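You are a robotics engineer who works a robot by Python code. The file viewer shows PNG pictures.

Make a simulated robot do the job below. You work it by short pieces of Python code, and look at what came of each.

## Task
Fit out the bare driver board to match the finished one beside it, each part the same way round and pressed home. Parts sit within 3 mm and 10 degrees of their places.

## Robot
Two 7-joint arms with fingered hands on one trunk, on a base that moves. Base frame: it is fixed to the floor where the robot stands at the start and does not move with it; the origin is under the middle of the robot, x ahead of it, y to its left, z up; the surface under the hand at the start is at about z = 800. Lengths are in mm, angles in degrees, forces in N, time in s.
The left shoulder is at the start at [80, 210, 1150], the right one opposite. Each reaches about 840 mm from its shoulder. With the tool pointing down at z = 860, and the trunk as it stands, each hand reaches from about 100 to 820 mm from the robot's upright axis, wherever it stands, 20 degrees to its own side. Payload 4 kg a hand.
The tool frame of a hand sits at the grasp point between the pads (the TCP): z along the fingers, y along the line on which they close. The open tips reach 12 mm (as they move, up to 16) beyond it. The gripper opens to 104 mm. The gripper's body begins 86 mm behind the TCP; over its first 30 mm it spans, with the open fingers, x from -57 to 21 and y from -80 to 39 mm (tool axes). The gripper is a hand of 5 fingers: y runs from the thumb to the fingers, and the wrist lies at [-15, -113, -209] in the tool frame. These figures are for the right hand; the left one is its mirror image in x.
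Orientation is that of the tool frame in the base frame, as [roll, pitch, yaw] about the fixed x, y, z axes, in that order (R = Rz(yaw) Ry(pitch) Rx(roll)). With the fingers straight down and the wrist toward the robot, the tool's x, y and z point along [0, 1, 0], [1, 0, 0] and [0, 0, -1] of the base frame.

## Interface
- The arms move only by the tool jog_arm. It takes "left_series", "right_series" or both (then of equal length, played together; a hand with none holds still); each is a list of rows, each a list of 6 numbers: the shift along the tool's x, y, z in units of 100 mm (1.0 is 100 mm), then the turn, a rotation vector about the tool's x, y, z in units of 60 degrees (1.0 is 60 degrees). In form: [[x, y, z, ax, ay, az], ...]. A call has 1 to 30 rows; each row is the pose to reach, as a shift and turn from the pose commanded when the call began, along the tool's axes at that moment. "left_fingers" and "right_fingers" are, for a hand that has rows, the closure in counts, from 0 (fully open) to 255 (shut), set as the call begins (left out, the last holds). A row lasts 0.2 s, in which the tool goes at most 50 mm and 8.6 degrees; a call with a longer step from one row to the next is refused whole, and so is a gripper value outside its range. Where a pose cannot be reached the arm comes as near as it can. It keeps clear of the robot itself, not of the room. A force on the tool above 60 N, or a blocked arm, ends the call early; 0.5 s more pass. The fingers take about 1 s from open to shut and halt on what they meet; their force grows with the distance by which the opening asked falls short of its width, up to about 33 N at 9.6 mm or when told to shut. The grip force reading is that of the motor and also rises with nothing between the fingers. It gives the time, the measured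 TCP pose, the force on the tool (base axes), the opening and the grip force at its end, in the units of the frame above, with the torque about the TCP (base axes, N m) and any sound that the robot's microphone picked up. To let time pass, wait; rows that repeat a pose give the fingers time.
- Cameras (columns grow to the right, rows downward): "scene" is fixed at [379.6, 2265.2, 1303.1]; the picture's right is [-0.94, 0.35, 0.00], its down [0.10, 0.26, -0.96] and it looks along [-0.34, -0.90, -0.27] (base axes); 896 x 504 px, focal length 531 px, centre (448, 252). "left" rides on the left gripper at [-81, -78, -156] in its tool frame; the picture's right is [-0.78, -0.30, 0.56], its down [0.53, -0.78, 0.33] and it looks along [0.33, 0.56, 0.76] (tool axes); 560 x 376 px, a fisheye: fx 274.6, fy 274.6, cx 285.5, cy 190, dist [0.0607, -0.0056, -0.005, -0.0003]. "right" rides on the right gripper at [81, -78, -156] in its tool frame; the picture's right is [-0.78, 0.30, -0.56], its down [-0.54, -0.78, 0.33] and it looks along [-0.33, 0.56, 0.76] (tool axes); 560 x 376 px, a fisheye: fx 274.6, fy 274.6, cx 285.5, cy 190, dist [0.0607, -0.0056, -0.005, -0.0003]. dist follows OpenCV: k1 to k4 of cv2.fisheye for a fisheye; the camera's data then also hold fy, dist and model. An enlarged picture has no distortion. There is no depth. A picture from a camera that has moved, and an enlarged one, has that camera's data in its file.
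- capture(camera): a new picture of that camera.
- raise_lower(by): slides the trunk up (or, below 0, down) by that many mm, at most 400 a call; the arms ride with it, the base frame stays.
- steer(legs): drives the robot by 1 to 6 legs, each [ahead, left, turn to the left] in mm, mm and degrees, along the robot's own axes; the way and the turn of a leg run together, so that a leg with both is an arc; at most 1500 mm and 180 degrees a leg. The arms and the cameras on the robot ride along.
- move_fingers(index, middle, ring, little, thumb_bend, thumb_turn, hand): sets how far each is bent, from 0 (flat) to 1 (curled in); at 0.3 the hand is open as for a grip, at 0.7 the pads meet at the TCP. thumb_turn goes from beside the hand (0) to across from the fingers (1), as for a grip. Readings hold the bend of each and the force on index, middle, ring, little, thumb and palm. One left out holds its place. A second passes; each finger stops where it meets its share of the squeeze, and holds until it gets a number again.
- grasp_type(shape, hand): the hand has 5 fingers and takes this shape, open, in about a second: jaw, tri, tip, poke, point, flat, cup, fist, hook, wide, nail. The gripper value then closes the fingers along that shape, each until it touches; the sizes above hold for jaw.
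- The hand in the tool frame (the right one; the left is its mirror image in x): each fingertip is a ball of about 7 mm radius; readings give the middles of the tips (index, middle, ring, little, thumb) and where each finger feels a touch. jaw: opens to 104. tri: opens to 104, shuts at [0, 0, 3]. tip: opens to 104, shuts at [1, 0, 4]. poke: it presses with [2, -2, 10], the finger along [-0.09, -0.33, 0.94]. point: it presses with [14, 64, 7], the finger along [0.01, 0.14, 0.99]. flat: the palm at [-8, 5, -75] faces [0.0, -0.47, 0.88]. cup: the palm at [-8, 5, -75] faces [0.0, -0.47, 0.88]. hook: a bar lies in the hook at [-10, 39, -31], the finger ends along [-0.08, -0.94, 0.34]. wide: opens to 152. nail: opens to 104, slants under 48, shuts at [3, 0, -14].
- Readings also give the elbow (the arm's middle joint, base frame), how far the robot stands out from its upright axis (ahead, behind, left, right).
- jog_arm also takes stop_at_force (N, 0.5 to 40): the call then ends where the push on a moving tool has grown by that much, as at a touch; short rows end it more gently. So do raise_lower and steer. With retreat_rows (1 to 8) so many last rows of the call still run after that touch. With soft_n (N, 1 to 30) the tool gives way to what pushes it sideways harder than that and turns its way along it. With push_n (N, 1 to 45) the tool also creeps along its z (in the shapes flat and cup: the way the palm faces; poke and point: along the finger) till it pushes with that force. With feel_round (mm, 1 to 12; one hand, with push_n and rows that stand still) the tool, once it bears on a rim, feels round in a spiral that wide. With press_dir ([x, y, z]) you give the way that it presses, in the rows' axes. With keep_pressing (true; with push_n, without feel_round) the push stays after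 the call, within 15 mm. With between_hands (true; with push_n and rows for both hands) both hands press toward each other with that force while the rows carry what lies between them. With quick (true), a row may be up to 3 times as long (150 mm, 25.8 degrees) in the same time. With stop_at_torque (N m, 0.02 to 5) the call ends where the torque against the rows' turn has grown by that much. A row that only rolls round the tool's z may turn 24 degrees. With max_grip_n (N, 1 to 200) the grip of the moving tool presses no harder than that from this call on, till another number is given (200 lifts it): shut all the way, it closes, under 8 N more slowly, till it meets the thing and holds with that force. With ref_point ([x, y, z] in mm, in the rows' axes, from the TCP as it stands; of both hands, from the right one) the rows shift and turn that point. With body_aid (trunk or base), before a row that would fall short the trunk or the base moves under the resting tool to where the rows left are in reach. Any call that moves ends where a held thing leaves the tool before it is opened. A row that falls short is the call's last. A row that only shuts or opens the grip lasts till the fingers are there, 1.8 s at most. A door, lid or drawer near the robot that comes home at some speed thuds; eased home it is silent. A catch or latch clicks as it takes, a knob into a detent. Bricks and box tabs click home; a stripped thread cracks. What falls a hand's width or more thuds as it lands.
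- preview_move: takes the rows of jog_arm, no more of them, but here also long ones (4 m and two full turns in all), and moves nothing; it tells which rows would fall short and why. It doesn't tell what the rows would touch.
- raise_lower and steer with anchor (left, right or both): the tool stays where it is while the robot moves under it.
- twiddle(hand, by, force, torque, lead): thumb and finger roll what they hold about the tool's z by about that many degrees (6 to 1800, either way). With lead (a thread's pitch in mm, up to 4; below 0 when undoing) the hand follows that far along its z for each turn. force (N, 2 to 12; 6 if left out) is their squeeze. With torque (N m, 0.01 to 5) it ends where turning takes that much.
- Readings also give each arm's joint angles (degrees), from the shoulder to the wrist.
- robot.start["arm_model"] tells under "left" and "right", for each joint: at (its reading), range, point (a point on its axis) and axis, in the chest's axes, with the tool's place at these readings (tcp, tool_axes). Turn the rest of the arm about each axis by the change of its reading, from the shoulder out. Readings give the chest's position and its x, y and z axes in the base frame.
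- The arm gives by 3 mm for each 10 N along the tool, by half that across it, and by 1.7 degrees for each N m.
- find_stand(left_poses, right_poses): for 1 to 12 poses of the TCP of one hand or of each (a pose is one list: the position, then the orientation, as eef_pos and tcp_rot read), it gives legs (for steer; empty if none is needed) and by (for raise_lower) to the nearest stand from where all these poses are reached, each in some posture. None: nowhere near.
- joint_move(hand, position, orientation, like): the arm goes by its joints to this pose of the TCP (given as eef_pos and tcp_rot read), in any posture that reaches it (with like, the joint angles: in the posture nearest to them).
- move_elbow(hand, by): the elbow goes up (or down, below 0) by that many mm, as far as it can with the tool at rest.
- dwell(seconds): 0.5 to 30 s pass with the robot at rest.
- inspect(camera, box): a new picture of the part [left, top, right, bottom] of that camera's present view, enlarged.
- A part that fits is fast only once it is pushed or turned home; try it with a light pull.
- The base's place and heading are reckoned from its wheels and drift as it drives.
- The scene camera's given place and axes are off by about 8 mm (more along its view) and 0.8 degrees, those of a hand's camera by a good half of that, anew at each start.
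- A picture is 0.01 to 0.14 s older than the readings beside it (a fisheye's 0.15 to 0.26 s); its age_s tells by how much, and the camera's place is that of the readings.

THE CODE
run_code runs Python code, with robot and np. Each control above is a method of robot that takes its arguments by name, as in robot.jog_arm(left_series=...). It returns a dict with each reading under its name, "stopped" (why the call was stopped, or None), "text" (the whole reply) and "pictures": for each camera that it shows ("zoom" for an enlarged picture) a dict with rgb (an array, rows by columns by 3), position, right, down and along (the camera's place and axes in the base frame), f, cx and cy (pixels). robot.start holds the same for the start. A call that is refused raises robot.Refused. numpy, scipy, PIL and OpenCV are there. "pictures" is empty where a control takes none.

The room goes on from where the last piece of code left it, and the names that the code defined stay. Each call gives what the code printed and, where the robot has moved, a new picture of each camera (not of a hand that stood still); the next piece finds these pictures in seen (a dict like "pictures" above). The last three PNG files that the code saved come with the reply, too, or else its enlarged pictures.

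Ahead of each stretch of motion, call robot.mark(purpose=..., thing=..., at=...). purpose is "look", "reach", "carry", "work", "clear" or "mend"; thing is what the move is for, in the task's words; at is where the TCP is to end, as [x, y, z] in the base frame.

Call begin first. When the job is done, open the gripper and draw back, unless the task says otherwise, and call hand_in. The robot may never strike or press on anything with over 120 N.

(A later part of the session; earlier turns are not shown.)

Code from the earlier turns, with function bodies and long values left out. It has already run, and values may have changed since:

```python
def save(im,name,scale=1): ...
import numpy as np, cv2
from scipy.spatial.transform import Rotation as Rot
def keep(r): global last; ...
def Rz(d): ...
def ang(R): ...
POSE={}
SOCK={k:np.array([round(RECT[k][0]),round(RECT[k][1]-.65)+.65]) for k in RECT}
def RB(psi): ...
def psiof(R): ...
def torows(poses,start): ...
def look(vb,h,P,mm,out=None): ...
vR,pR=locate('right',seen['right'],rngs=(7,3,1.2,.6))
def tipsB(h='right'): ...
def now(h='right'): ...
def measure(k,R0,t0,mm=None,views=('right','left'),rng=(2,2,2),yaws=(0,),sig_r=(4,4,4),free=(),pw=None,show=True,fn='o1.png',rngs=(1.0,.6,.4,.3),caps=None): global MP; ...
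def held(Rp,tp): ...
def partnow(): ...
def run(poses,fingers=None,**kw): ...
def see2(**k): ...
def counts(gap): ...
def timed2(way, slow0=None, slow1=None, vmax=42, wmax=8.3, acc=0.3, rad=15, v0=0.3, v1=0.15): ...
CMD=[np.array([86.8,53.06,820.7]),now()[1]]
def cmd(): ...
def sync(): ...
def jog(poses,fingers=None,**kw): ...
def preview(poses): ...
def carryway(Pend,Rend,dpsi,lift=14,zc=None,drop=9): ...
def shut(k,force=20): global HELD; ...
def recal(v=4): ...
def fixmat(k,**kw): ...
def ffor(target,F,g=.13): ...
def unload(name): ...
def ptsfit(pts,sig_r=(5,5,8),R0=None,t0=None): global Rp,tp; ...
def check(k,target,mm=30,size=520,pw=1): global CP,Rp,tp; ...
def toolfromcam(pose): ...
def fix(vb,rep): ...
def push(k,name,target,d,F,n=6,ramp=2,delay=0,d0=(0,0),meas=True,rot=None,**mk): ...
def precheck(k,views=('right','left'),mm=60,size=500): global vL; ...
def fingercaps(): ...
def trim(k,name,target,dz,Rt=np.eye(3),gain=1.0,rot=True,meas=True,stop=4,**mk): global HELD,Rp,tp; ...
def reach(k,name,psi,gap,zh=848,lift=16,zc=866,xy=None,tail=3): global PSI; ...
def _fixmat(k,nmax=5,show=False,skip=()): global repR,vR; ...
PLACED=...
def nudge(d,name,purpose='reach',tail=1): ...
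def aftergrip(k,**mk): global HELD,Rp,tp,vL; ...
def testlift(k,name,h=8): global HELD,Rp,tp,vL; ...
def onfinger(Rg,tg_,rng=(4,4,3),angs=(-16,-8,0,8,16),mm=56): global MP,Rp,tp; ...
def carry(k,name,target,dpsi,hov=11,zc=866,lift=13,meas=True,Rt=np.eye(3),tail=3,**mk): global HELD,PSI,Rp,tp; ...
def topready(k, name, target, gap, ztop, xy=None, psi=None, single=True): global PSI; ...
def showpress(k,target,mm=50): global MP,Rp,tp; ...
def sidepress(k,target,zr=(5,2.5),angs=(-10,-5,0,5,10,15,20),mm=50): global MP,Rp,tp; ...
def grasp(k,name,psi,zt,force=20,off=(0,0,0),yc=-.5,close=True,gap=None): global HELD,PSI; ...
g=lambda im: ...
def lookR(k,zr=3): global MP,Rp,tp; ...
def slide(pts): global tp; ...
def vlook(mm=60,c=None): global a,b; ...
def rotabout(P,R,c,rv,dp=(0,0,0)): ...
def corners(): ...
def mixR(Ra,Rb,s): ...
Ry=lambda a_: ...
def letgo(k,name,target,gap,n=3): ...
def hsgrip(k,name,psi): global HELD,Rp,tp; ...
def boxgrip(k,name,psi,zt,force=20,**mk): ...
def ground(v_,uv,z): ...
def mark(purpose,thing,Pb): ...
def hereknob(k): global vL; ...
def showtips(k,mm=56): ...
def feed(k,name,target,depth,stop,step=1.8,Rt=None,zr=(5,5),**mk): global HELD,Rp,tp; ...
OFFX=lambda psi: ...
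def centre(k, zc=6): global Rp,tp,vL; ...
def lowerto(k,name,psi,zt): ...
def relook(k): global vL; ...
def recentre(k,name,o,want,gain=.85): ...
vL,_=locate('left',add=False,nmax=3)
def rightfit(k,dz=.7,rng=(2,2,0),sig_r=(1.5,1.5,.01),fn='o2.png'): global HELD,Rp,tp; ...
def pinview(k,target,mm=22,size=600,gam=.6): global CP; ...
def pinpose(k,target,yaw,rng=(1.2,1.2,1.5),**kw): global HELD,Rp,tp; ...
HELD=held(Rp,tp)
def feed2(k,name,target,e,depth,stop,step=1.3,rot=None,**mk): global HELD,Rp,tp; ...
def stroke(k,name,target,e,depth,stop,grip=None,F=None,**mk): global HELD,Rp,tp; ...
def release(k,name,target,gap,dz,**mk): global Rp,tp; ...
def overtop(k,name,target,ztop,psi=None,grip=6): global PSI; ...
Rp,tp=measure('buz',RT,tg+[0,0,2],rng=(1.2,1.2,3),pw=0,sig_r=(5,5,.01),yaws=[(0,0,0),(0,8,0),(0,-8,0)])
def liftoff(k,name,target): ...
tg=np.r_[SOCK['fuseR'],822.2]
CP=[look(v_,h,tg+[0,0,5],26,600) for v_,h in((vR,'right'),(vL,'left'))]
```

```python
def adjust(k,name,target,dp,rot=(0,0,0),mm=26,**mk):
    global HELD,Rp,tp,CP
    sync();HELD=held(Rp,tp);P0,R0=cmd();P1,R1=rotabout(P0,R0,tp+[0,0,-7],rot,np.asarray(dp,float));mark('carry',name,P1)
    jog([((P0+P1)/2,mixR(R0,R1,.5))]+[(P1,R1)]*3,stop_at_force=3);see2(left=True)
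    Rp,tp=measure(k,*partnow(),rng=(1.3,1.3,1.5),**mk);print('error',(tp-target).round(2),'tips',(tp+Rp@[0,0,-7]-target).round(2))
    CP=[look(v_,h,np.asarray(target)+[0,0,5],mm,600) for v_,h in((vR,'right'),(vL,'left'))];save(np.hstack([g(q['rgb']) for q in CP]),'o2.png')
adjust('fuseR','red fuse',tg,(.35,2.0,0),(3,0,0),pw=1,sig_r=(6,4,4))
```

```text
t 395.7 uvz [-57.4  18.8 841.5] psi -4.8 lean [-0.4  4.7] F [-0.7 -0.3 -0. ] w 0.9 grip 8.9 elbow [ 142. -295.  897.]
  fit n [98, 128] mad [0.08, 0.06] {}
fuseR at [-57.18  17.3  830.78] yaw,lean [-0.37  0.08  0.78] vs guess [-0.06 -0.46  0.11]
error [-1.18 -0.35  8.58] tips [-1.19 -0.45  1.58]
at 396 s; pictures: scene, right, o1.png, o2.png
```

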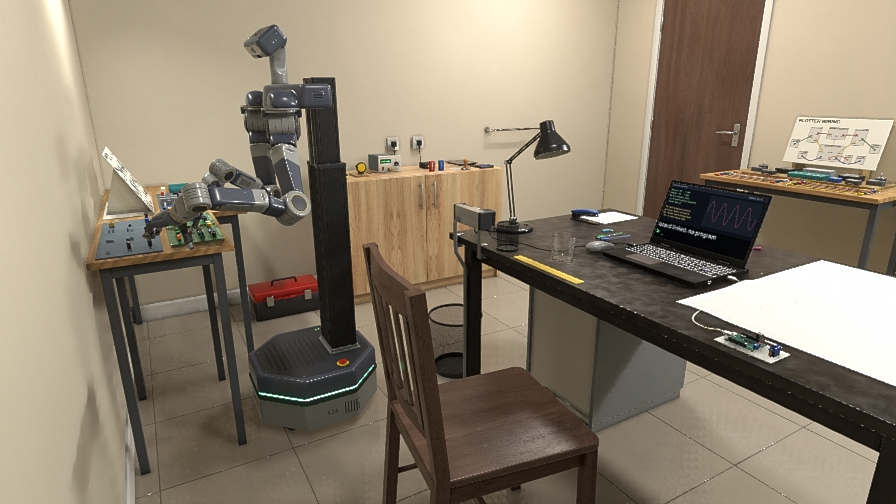

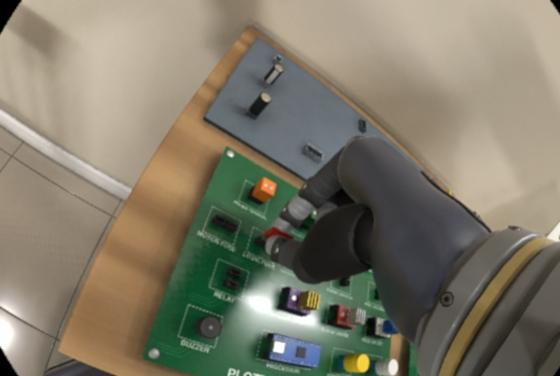

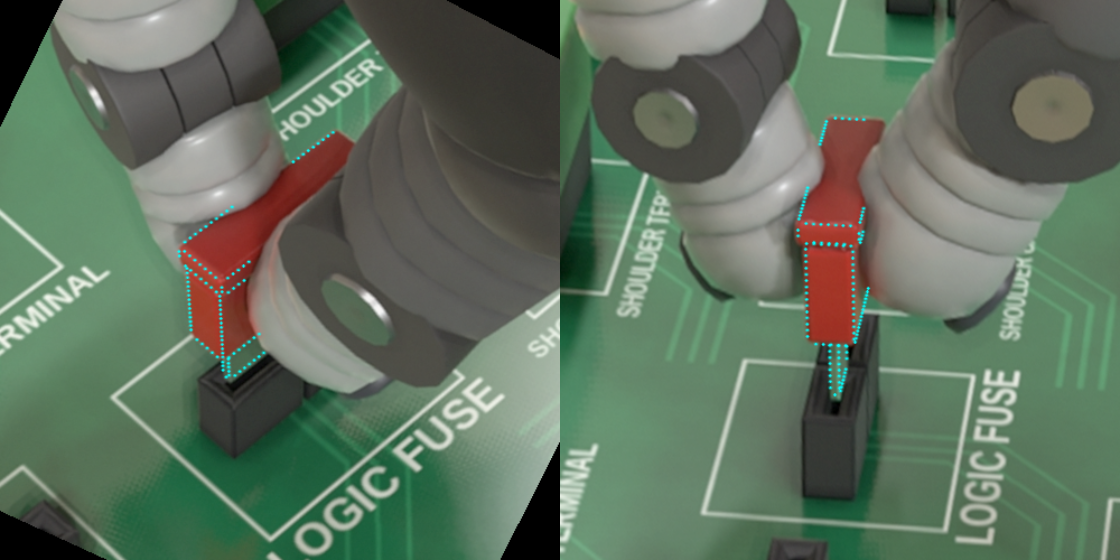

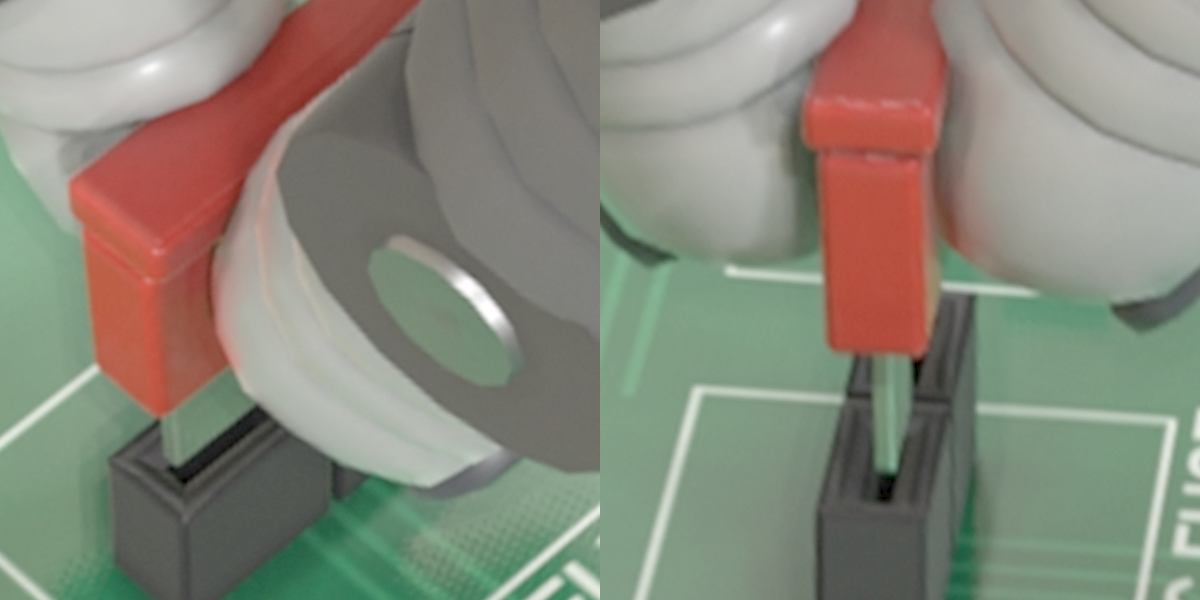

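```python
feed2('fuseR','red fuse',tg,(1.1,.45),6.0,5,step=1.0,pw=0,sig_r=(6,4,4))
```

```text
t 397.7 uvz [-55.8  18.2 838.5] psi -4.9 lean [-0.4  4.7] F [1.3 0.1 4.7] w 0.0 grip 9.2 elbow [ 145. -298.  896.]
[0.32, -0.79, 4.53] [[0.9, 1.9, 2.6], None, None, None, [1.0, -3.4, 3.5]]
  fit n [89, 97] mad [0.06, 0.05] {}
fuseR at [-56.46  17.58 827.83] yaw,lean [ 0.45 -4.33 -1.25] vs guess [-0.46 -0.07 -0.34]
error [-0.46 -0.07  5.63] tips in part [[ 0.3  7.2  6.8]
 [ 0.  -6.8  7.1]]
at 398 s; pictures: scene, right, o1.png
```

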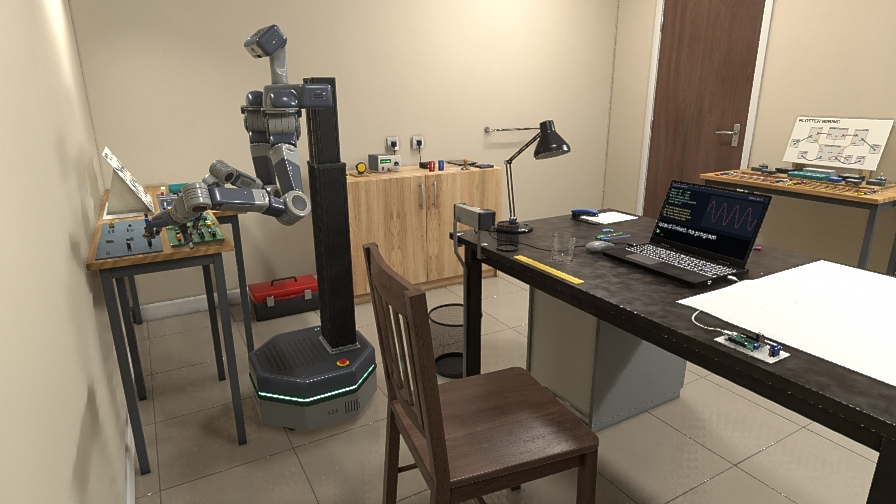

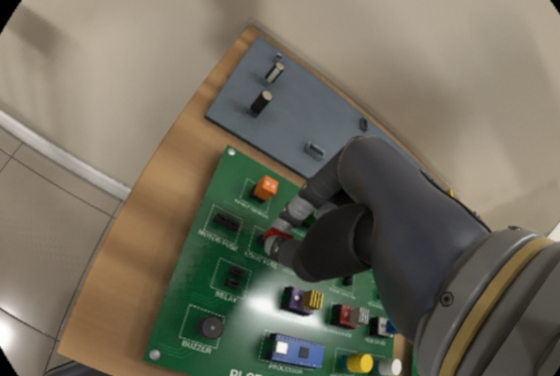

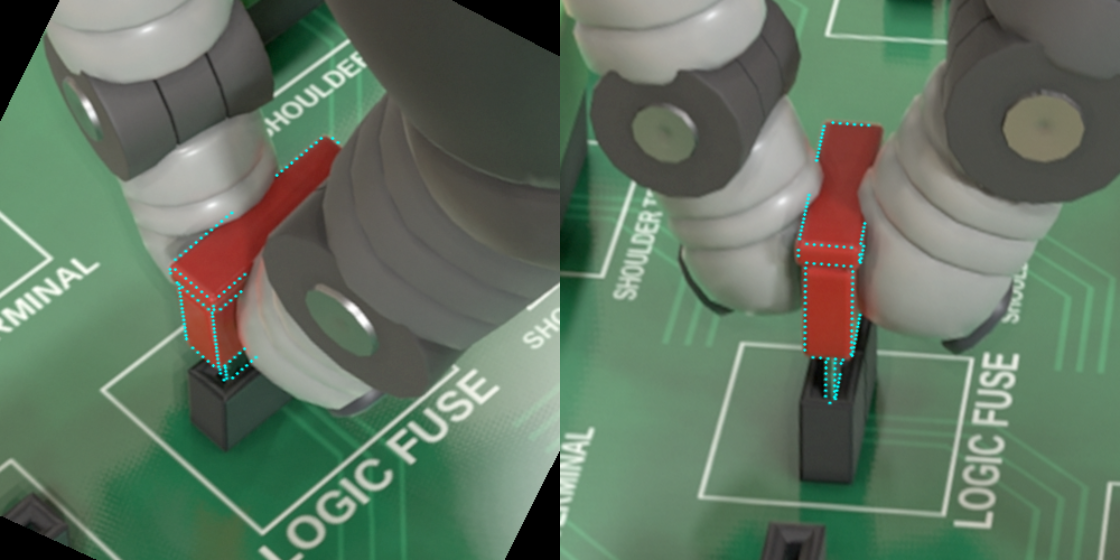

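```python
P,R=cmd();ff=np.r_[ffor(tg,9,.11),0];Pe=P+[.9,0,0];mark('work','red fuse',now()[0]-[0,0,5.6])
ps=[(Pe,R),(Pe,R)]+[(Pe-[0,0,8*(i+1)/6]+ff*(i+1)/6,R) for i in range(6)];ps+=[ps[-1]]*2
jog(ps,255,max_grip_n=24,stop_at_force=15);print(last.get('right_mean force'),last.get('right_touch'))
see2(left=True);Rp,tp=measure('fuseR',np.eye(3),tg+[0,0,3],rng=(1,.8,3),pw=0,sig_r=(6,4,4),yaws=[(0,0,0),(0,5,0),(0,-5,0)]);print('error',(tp-tg).round(2),'tips in part',((tipsB()[[0,4]]-tp)@Rp).round(1))
```

```text
t 400.0 uvz [-54.8  19.  832.1] psi -4.7 lean [-0.9  4.8] F [-1.5  1.1  8.4] w 0.0 grip 24.0 elbow [ 150. -298.  896.]
   !! ['heard: snap']
[0.22, 1.41, 9.31] [[1.6, 2.1, 2.9], None, None, None, [0.8, -2.4, 2.6]]
  fit n [84, 88] mad [0.07, 0.07] {}
fuseR at [-56.12  17.72 822.92] yaw,lean [-0.13 -2.73  0.36] vs guess [-0.12  0.07 -2.28]
error [-0.12  0.07  0.72] tips in part [[ 0.2  5.3  5.6]
 [ 0.3 -6.8  6.4]]
at 400 s; pictures: scene, right, o1.png
```

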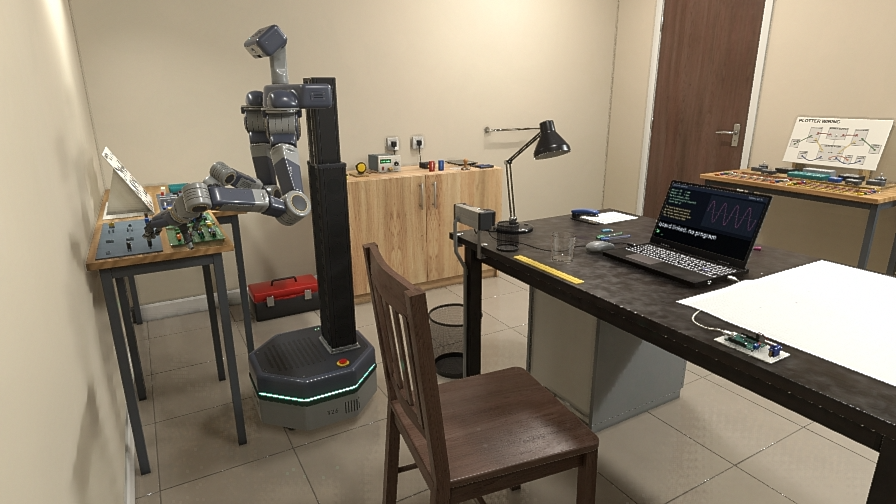

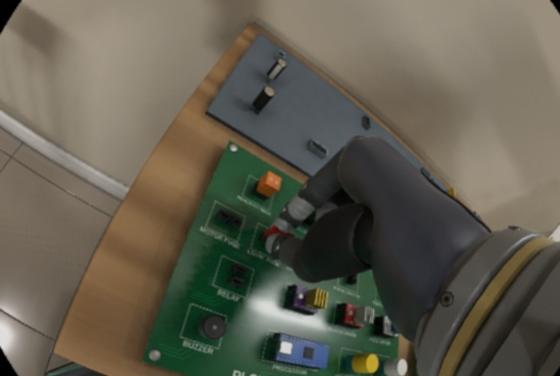

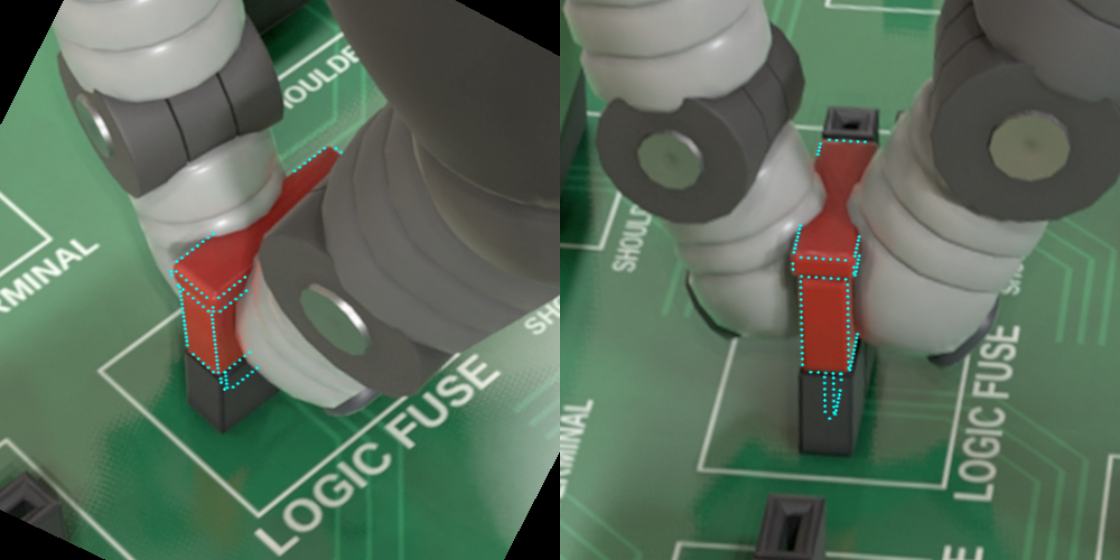

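```python
P,R=cmd();ff=np.r_[ffor(tg,6,.11),0];mark('work','red fuse',now()[0]-[0,0,1])
jog([(P+([.6,0,-4.2]+ff)*s,R) for s in (.35,.7,1,1,1)],stop_at_force=10);print(last.get('right_mean force'))
see2(left=True);Rp,tp=measure('fuseR',np.eye(3),tg,rng=(.6,.6,1.5),pw=0,sig_r=(6,4,4));print('error',(tp-tg).round(2),'tips in part',((tipsB()[[0,4]]-tp)@Rp).round(1))
```

```text
t 401.2 uvz [-55.1  17.1 831.6] psi -4.7 lean [-0.9  5.4] F [-2.5  2.1 13.1] w 0.0 grip 24.1 elbow [ 156. -298.  898.]
[1.07, 2.41, 13.79]
  fit n [85, 97] mad [0.07, 0.07] {}
fuseR at [-55.88  17.68 822.15] yaw,lean [-0.13 -0.15 -0.3 ] vs guess [ 0.12  0.03 -0.05]
error [ 0.12  0.03 -0.05] tips in part [[ 0.3  5.1  5.1]
 [ 0.3 -6.9  6. ]]
at 401 s; pictures: scene, o1.png
```

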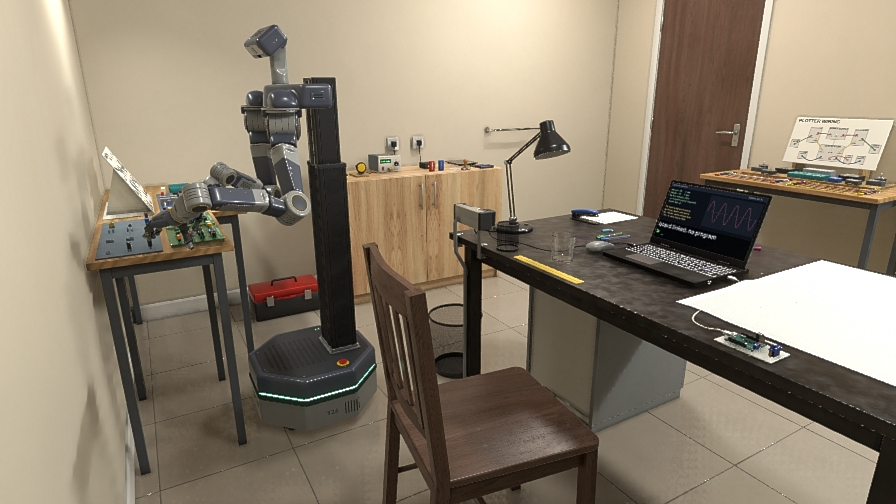

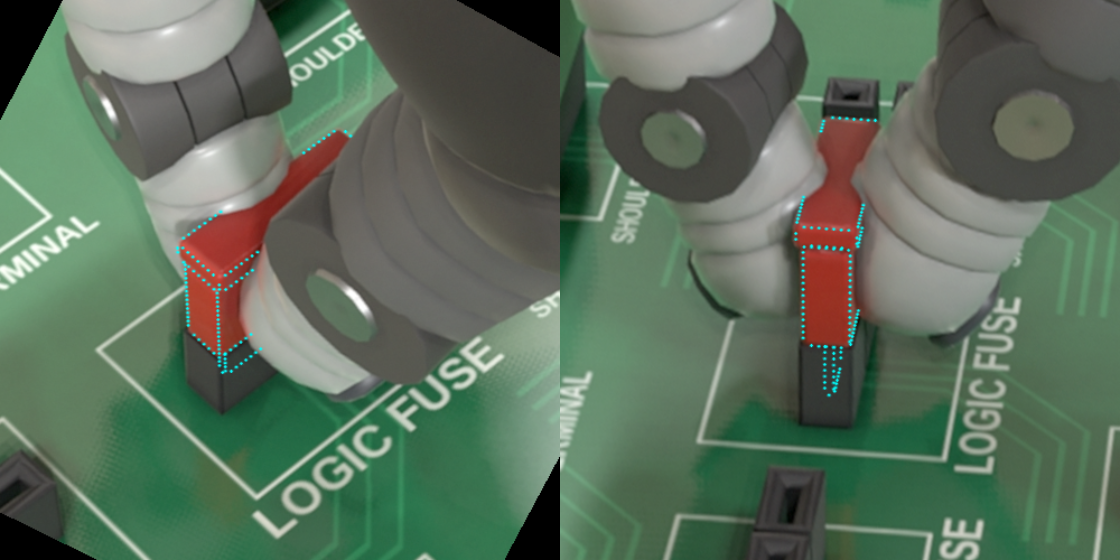

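```python
Rx=lambda a_:Rot.from_euler('x',a_,degrees=True).as_matrix()
Rg=Rx(20)@RB(-90);print('tool z',Rg[:,2].round(2))
G=POSE['fuseY'][1]+[0,0,8.6];Pg=G-Rg@[.6,-.7,3.6];Ph=Pg+[0,0,18]
_P,_R=CMD[0].copy(),CMD[1].copy()
test=timed2(carryway(Ph,Rg,-90-psiof(now()[1]),18,868));print('camera max v',max((P_+R_@[81,-78,-156])[1] for P_,R_ in test),'knuckle max v',max((P_+R_@[24,60,-80])[1] for P_,R_ in test))
letgo('fuseR','red fuse',tg,14,3);PSI=psiof(now()[1])
ps=timed2(carryway(Ph,Rg,-90-PSI,18,868),slow0=(4,5));ps+=[ps[-1]]*3
if preview(ps):
    mark('reach','yellow fuse',Ph);run(ps,counts(14));PSI=-90;fixmat('fuseY',show=True);print('hand - asked',(now()[0]-Ph).round(2));sync()
```

```text
tool z [ 0.    0.34 -0.94]
camera max v 285.6148718364103 knuckle max v 258.0459233443643
t 402.3 uvz [-55.1  19.1 830.8] psi -4.8 lean [-0.4  4.6] F [-0.9  0.4 -0.1] w 16.7 grip 0.0 elbow [ 151. -299.  897.]
t 406.2 uvz [295.6 263.1 845.7] psi -89.8 lean [-0.  19.8] F [-0.  -0.6  0.7] w 15.6 grip 0.1 elbow [ 112. -112.  984.]
mat fix [-2.28  0.34 -0.69  0.01  0.02 -0.  ] [('fuseY', 0.01)]
hand - asked [-0.96  0.66  0.47]
at 406 s; pictures: scene, right, o1.png
```

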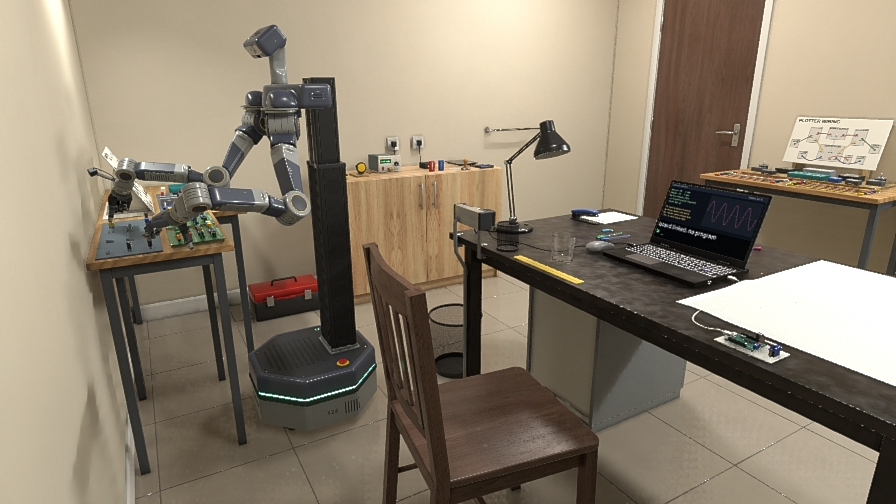

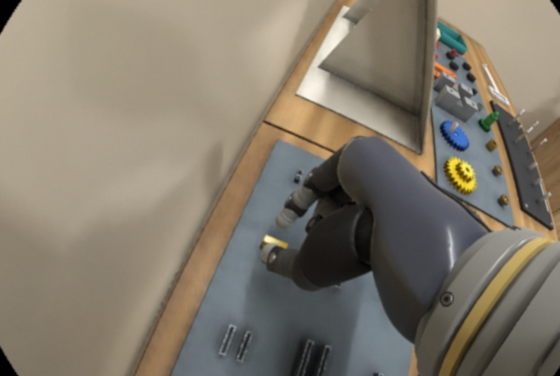

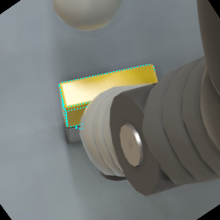

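```python
P0,R0=cmd();ps=timed2([(P0,R0),(np.r_[Pg[:2],P0[2]-5],Rg,2),(Pg,Rg)],vmax=7,acc=.45,v0=.5,v1=.25);ps+=[ps[-1]]*2
mark('reach','yellow fuse',Pg);jog(ps,stop_at_force=3);o=relook('fuseY');print('hand-asked',(now()[0]-Pg).round(2),'tips in part',((tipsB()[[0,4]]-POSE['fuseY'][1])@POSE['fuseY'][0]).round(1))
```

```text
t 407.9 uvz [293.3 263.7 830.3] psi -90.3 lean [ 0.3 19.9] F [-0.8 -0.4 -0. ] w 15.6 grip 0.0 elbow [ 118. -116.  982.]
mat fix [-1.16  1.   -0.57  0.01  0.01  0.01] [('fuseY', 0.01)]
part in tool axes [-3.25 -0.21 13.74] tips [1.4, 13.2, 3.9] [0.1, -15.2, 2.5]
hand-asked [-0.53  0.17  2.25] tips in part [[  1.  -13.4  10.9]
 [ -0.6  15.   11.7]]
at 408 s; pictures: scene, right, o1.png
```

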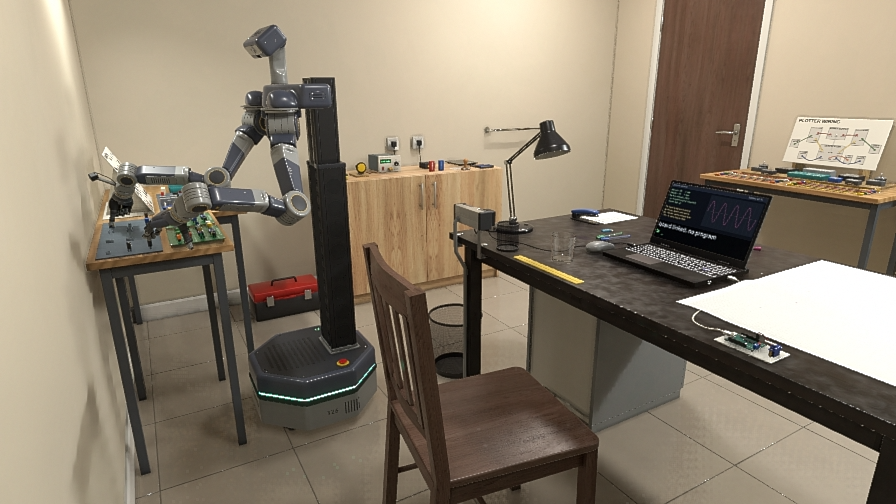

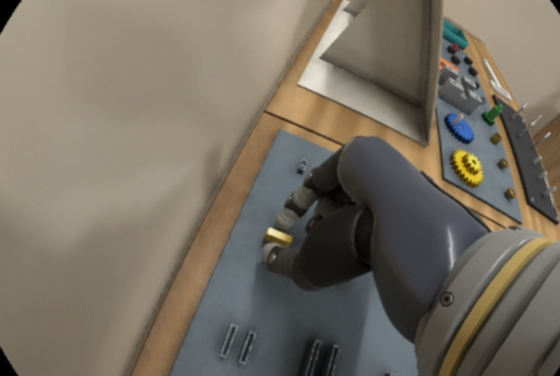

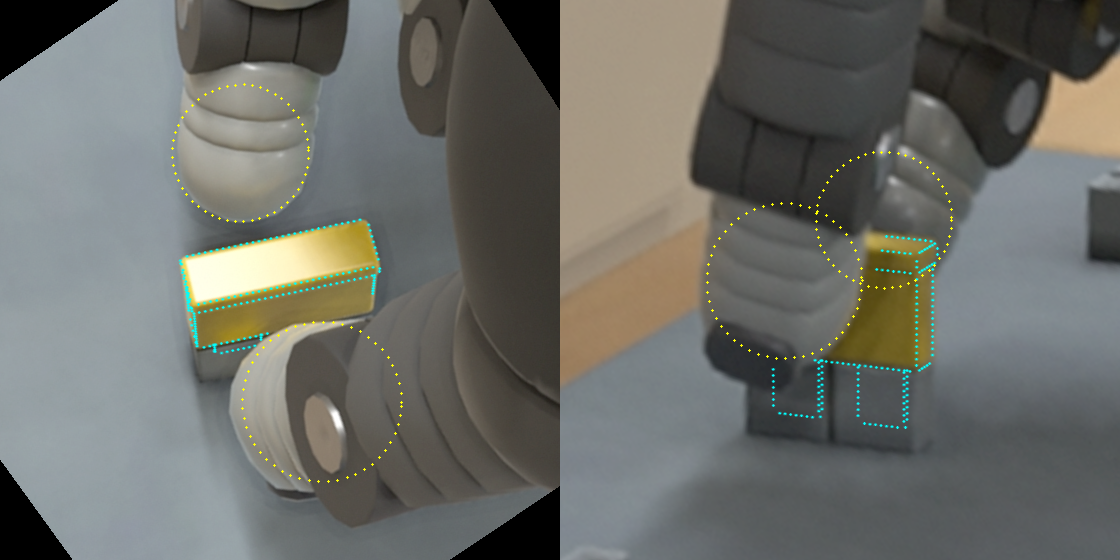

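```python
P,R=cmd();P1=P+[.4,0,-2.5];mark('reach','yellow fuse',P1);jog([(P1,R)]*2)
ok=shut('fuseY',9);aftergrip('fuseY',rng=(2,2,1.5),yaws=(0,4,-4));print('tips in part',((tipsB()[[0,4]]-tp)@Rp).round(1))
```

```text
t 408.3 uvz [296.5 261.7 827.9] psi -90.3 lean [ 0.2 19.8] F [ 0.6  0.2 -0.5] w 15.6 grip 0.1 elbow [ 114. -115.  981.]
t 409.8 uvz [296.4 261.7 828.1] psi -90.3 lean [ 0.2 19.9] F [ 0.5  0.1 -0.2] w 0.0 grip 8.1 elbow [ 114. -115.  981.]
touch [[0.7, 2.8, 3.1], None, None, None, [-0.4, -1.9, 3.2]] tips [0.9, 7.3, 3.8] [0.0, -6.3, 3.1]
mat fix [0. 0. 0. 0. 0. 0.] []
  fit n [79, 52] mad [0.07, 0.05] {}
fuseY at [296.96 265.24 817.52] yaw,lean [92.69  4.09 -0.5 ] vs guess [1.96 0.59 0.62]
in hand [-1.44 -0.33 10.3 ]
tips in part [[-0.3 -7.1  7.4]
 [-0.7  6.5  6.8]]
at 410 s; pictures: scene, right, o2.png
```

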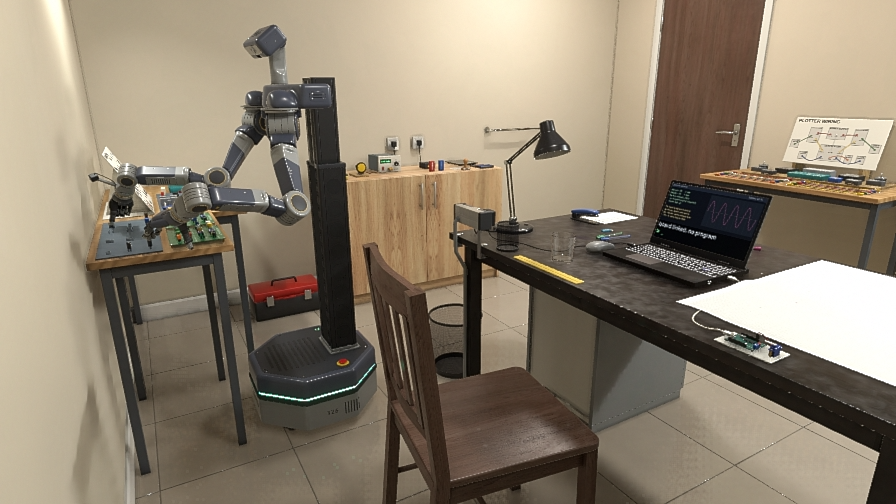

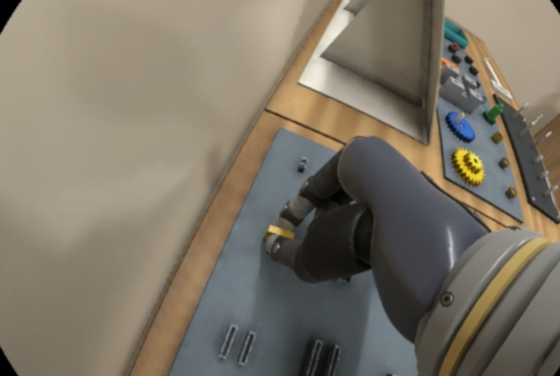

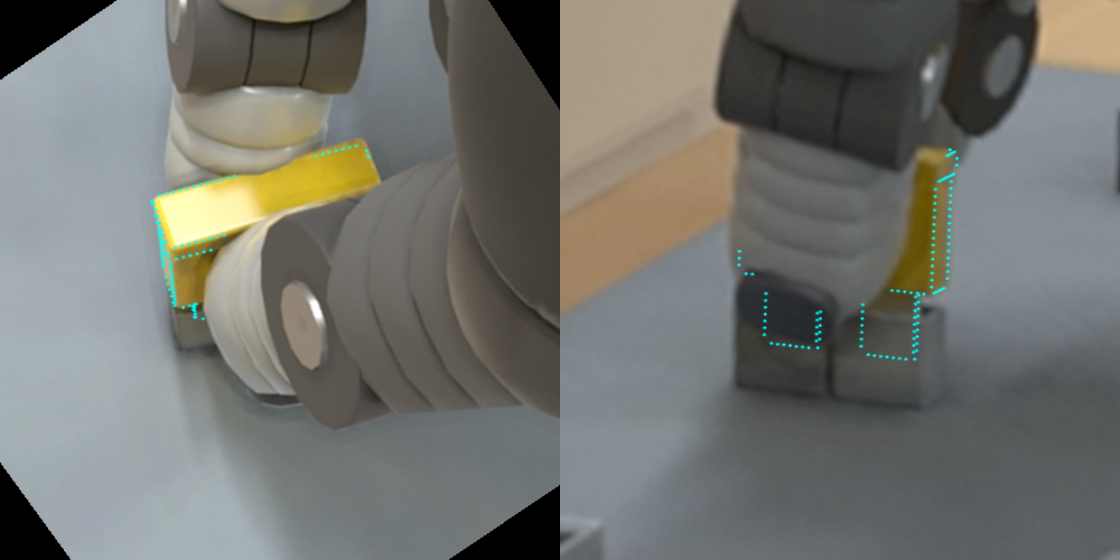

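```python
HELD=held(Rz(92),tp);tg=np.r_[SOCK['fuseY'],822.2];RT=Rz(180)
carry('fuseY','yellow fuse',tg,88,hov=13,zc=870,lift=14,Rt=RT,pw=1,sig_r=(6,5,6),yaws=[(0,0,0),(0,0,5),(0,0,-5),(5,0,0),(-5,0,0)])
CP=[look(v_,h,tg+[0,0,7],30,600) for v_,h in((vR,'right'),(vL,'left'))];save(np.hstack([g(q['rgb']) for q in CP]),'o2.png')
```

```text
t 414.2 uvz [-88.4  19.  842.3] psi -2.1 lean [-20.    1.1] F [-0.1  0.1  0.1] w 0.0 grip 9.3 elbow [ 165. -300.  894.]
  fit n [90, 131] mad [0.07, 0.1] {}
fuseY at [-93.7   16.82 833.64] yaw,lean [-172.18    1.04    2.93] vs guess [-2.04 -0.24  1.05]
error to socket [-0.7  -0.83 11.44] hand-asked [ 1.33 -0.57 -2.6 ] in hand [ 0.83 -0.64 10.01]
at 414 s; pictures: scene, right, o1.png, o2.png
```

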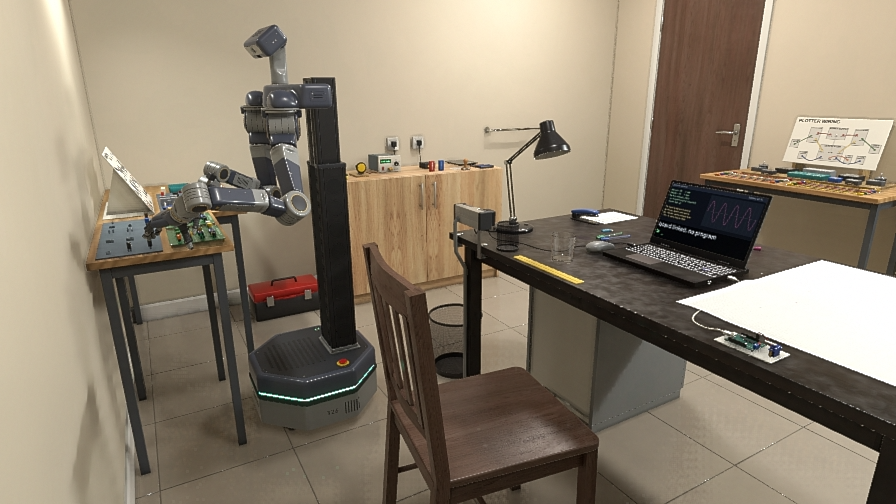

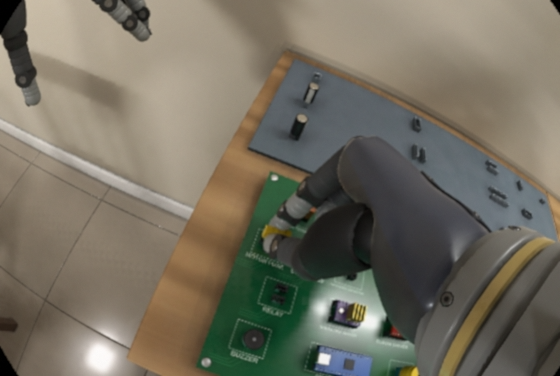

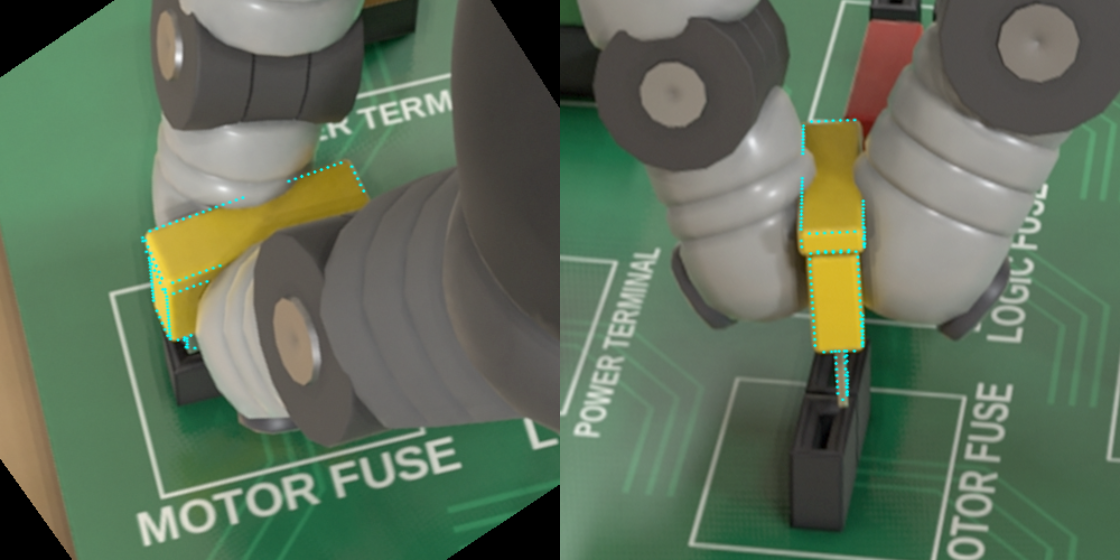

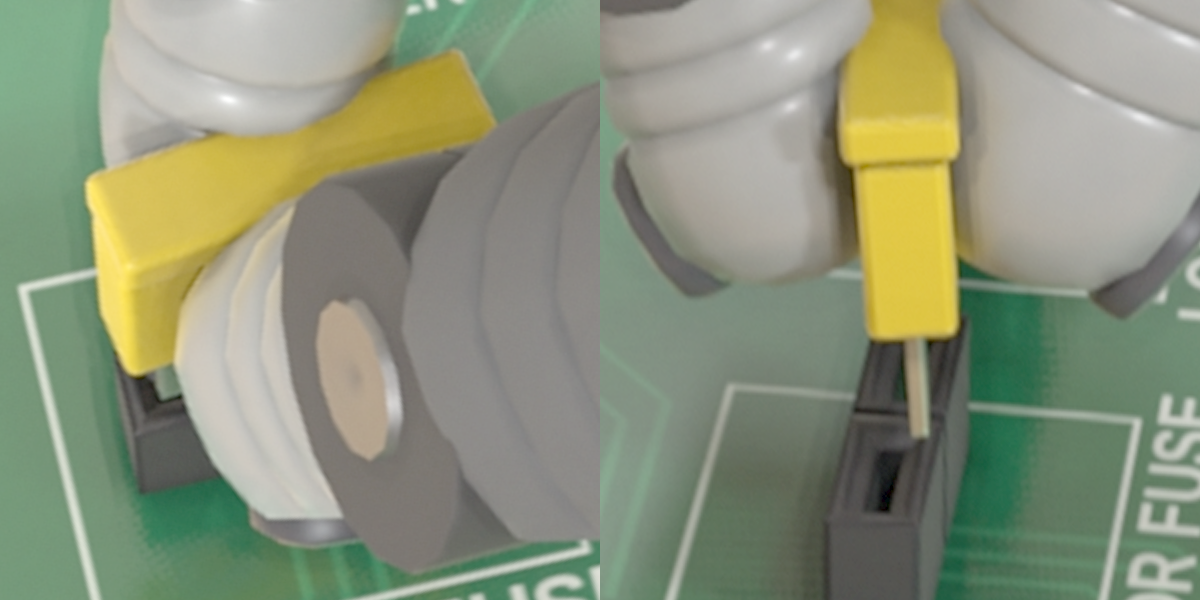

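```python
trim('fuseY','yellow fuse',tg,9.2,Rt=RT,pw=1,stop=3,sig_r=(6,5,6),yaws=[(0,0,0),(0,0,3),(0,0,-3)]);print('tips',(tp+Rp@[0,0,-7]-tg).round(2))
CP=[look(v_,h,tg+[0,0,5],26,600) for v_,h in((vR,'right'),(vL,'left'))];save(np.hstack([g(q['rgb']) for q in CP]),'o2.png')
```

```text
t 415.4 uvz [-89.6  16.6 843.1] psi -9.9 lean [-18.2   6. ] F [ 0.2  0.7 -0.6] w 0.0 grip 9.1 elbow [ 167. -304.  894.]
  fit n [95, 111] mad [0.07, 0.07] {}
fuseY at [-93.55  17.35 832.66] yaw,lean [-180.      0.29    0.42] vs guess [-0.    0.05 -0.1 ]
error to socket [-0.55 -0.3  10.46] hand-asked [-0.54 -0.36  1.36] asked move [ 0.5  -0.19 -2.16] in hand [ 0.81 -0.6  10.11]
tips [-0.58 -0.35  3.46]
at 415 s; pictures: scene, right, o1.png, o2.png
```

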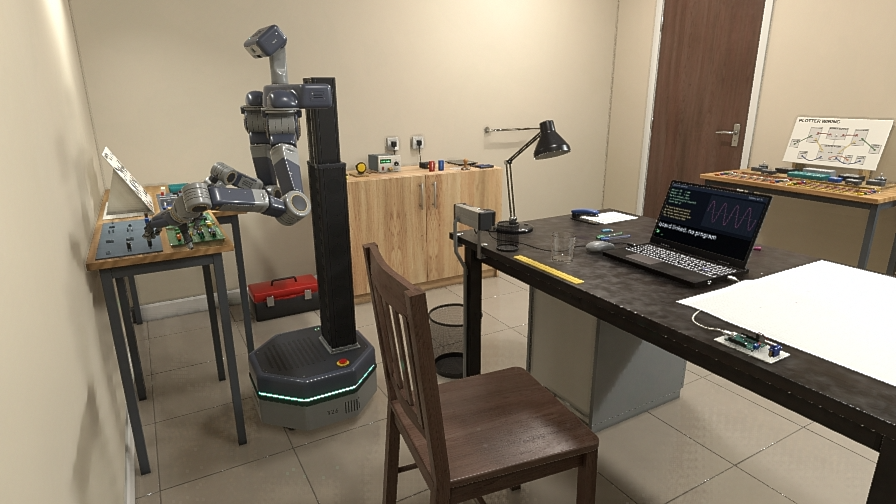

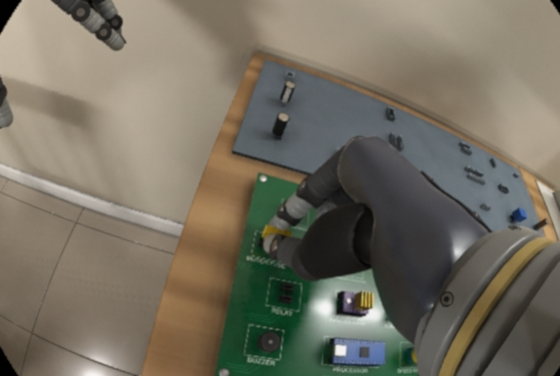

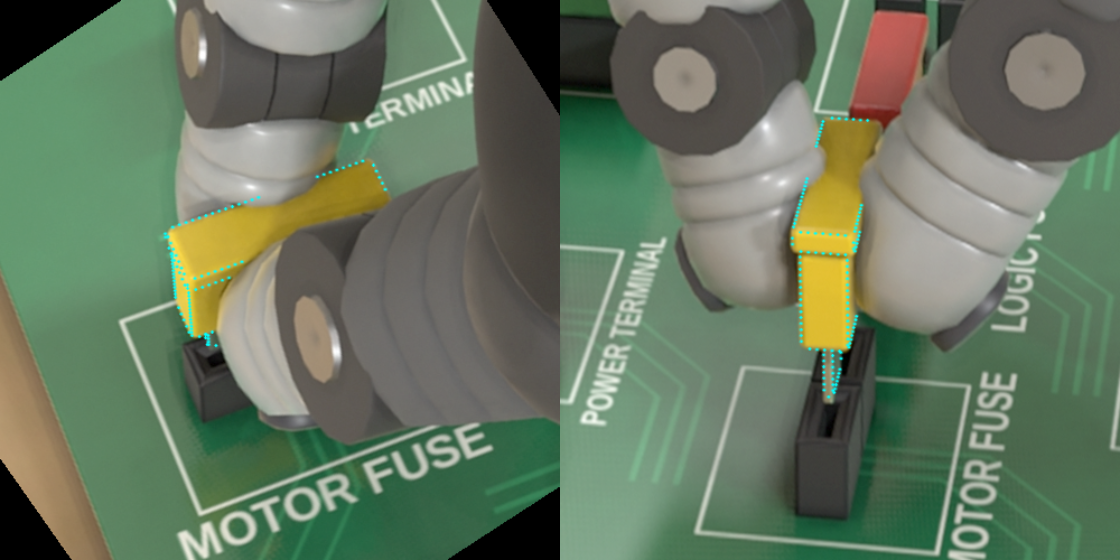

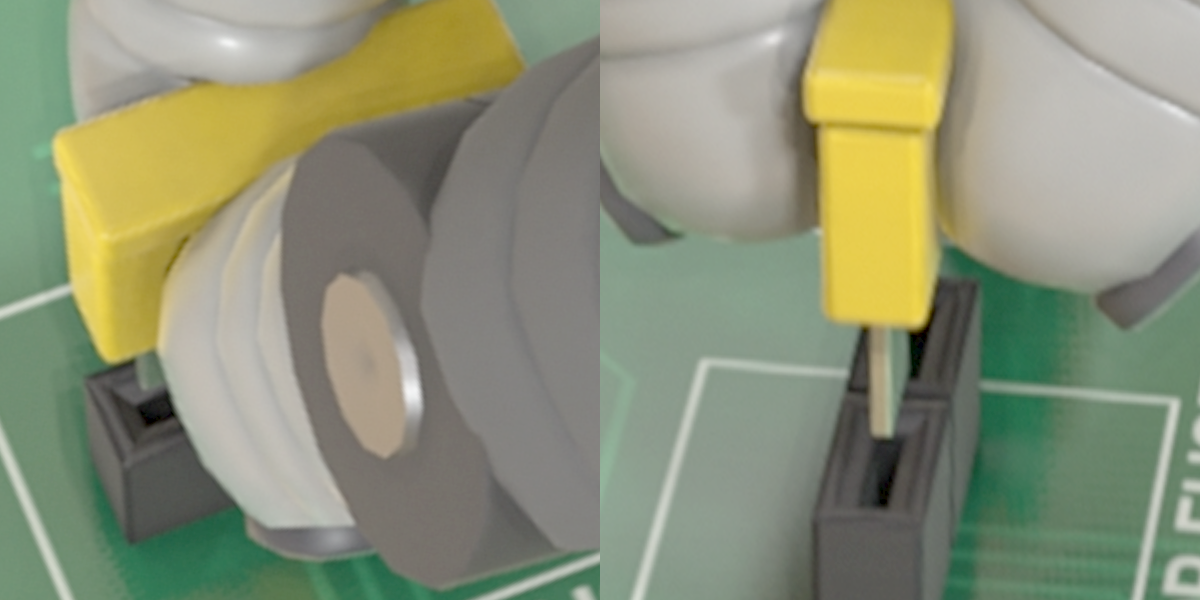

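```python
feed2('fuseY','yellow fuse',tg,(.55,.3),7.6,5,step=1.3,pw=0,sig_r=(6,4,4))
```

```text
t 417.5 uvz [-89.2  17.  836.1] psi -10.0 lean [-18.4   6. ] F [ 0.5 -0.5  3.9] w 0.0 grip 9.5 elbow [ 172. -306.  896.]
[0.04, -0.39, 4.18] [[1.7, 2.7, 3.6], None, None, None, [1.5, -1.8, 2.9]]
  fit n [63, 89] mad [0.11, 0.08] {}
fuseY at [-93.71  17.75 828.02] yaw,lean [177.74   1.97  -0.33] vs guess [-0.71  0.1  -0.54]
error [-0.71  0.1   5.82] tips in part [[-2.6 -5.6  5.4]
 [ 0.3  9.   6.4]]
at 418 s; pictures: scene, right, o1.png
```

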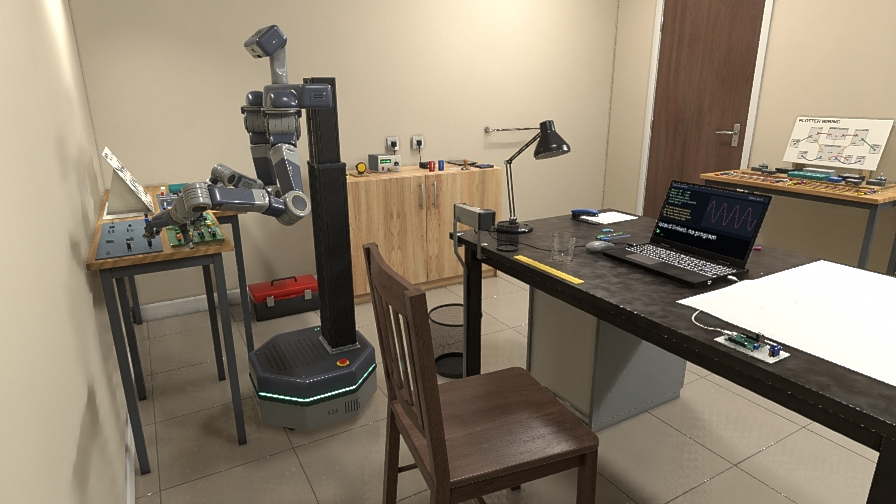

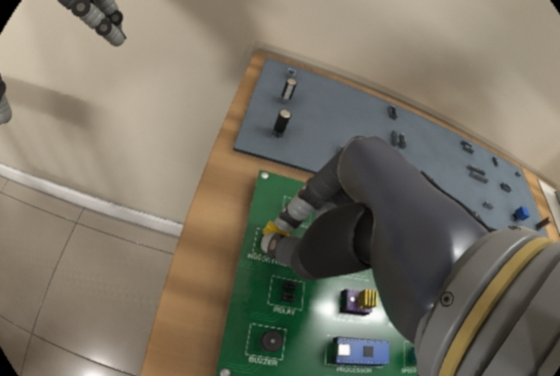

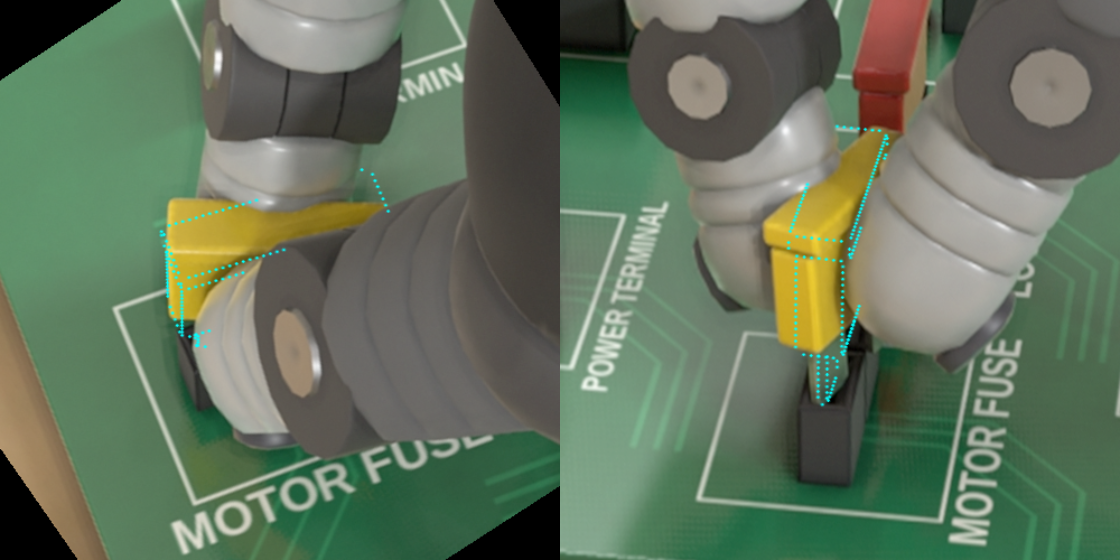

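```python
Rp,tp=measure('fuseY',RT,tg+[0,0,6.2],rng=(1.2,1.2,1.2),pw=0,sig_r=(6,6,8),yaws=[(y_,0,l_) for y_ in (-22,-18,-14,-10) for l_ in (-10,-5,0,5,10)]);print('error',(tp-tg).round(2),'tips in part',((tipsB()[[0,4]]-tp)@Rp).round(1),last['right_fingertips'][0],last['right_fingertips'][4])
for x_ in (-7.15,-2.15,2.15,7.15): print((tp+Rp@[x_,0,-7]-tg).round(2))
CP=[look(v_,h,tg+[0,0,4],26,600) for v_,h in((vR,'right'),(vL,'left'))];save(np.hstack([g(q['rgb']) for q in CP]),'o2.png')
```

```text
fit n [79, 92] mad [0.09, 0.08] {}
fuseY at [-93.79  17.49 827.62] yaw,lean [167.25   2.8    5.61] vs guess [-0.79 -0.16 -0.78]
error [-0.79 -0.16  5.42] tips in part [[-1.6 -5.6  6.4]
 [-1.4  9.3  5.8]] [0.7, 6.3, 4.5] [2.1, -8.4, 3.1]
[ 5.84 -2.42 -1.72]
[ 0.96 -1.31 -1.59]
[-3.23 -0.37 -1.48]
[-8.11  0.74 -1.35]
at 418 s; pictures: o1.png, o2.png
```

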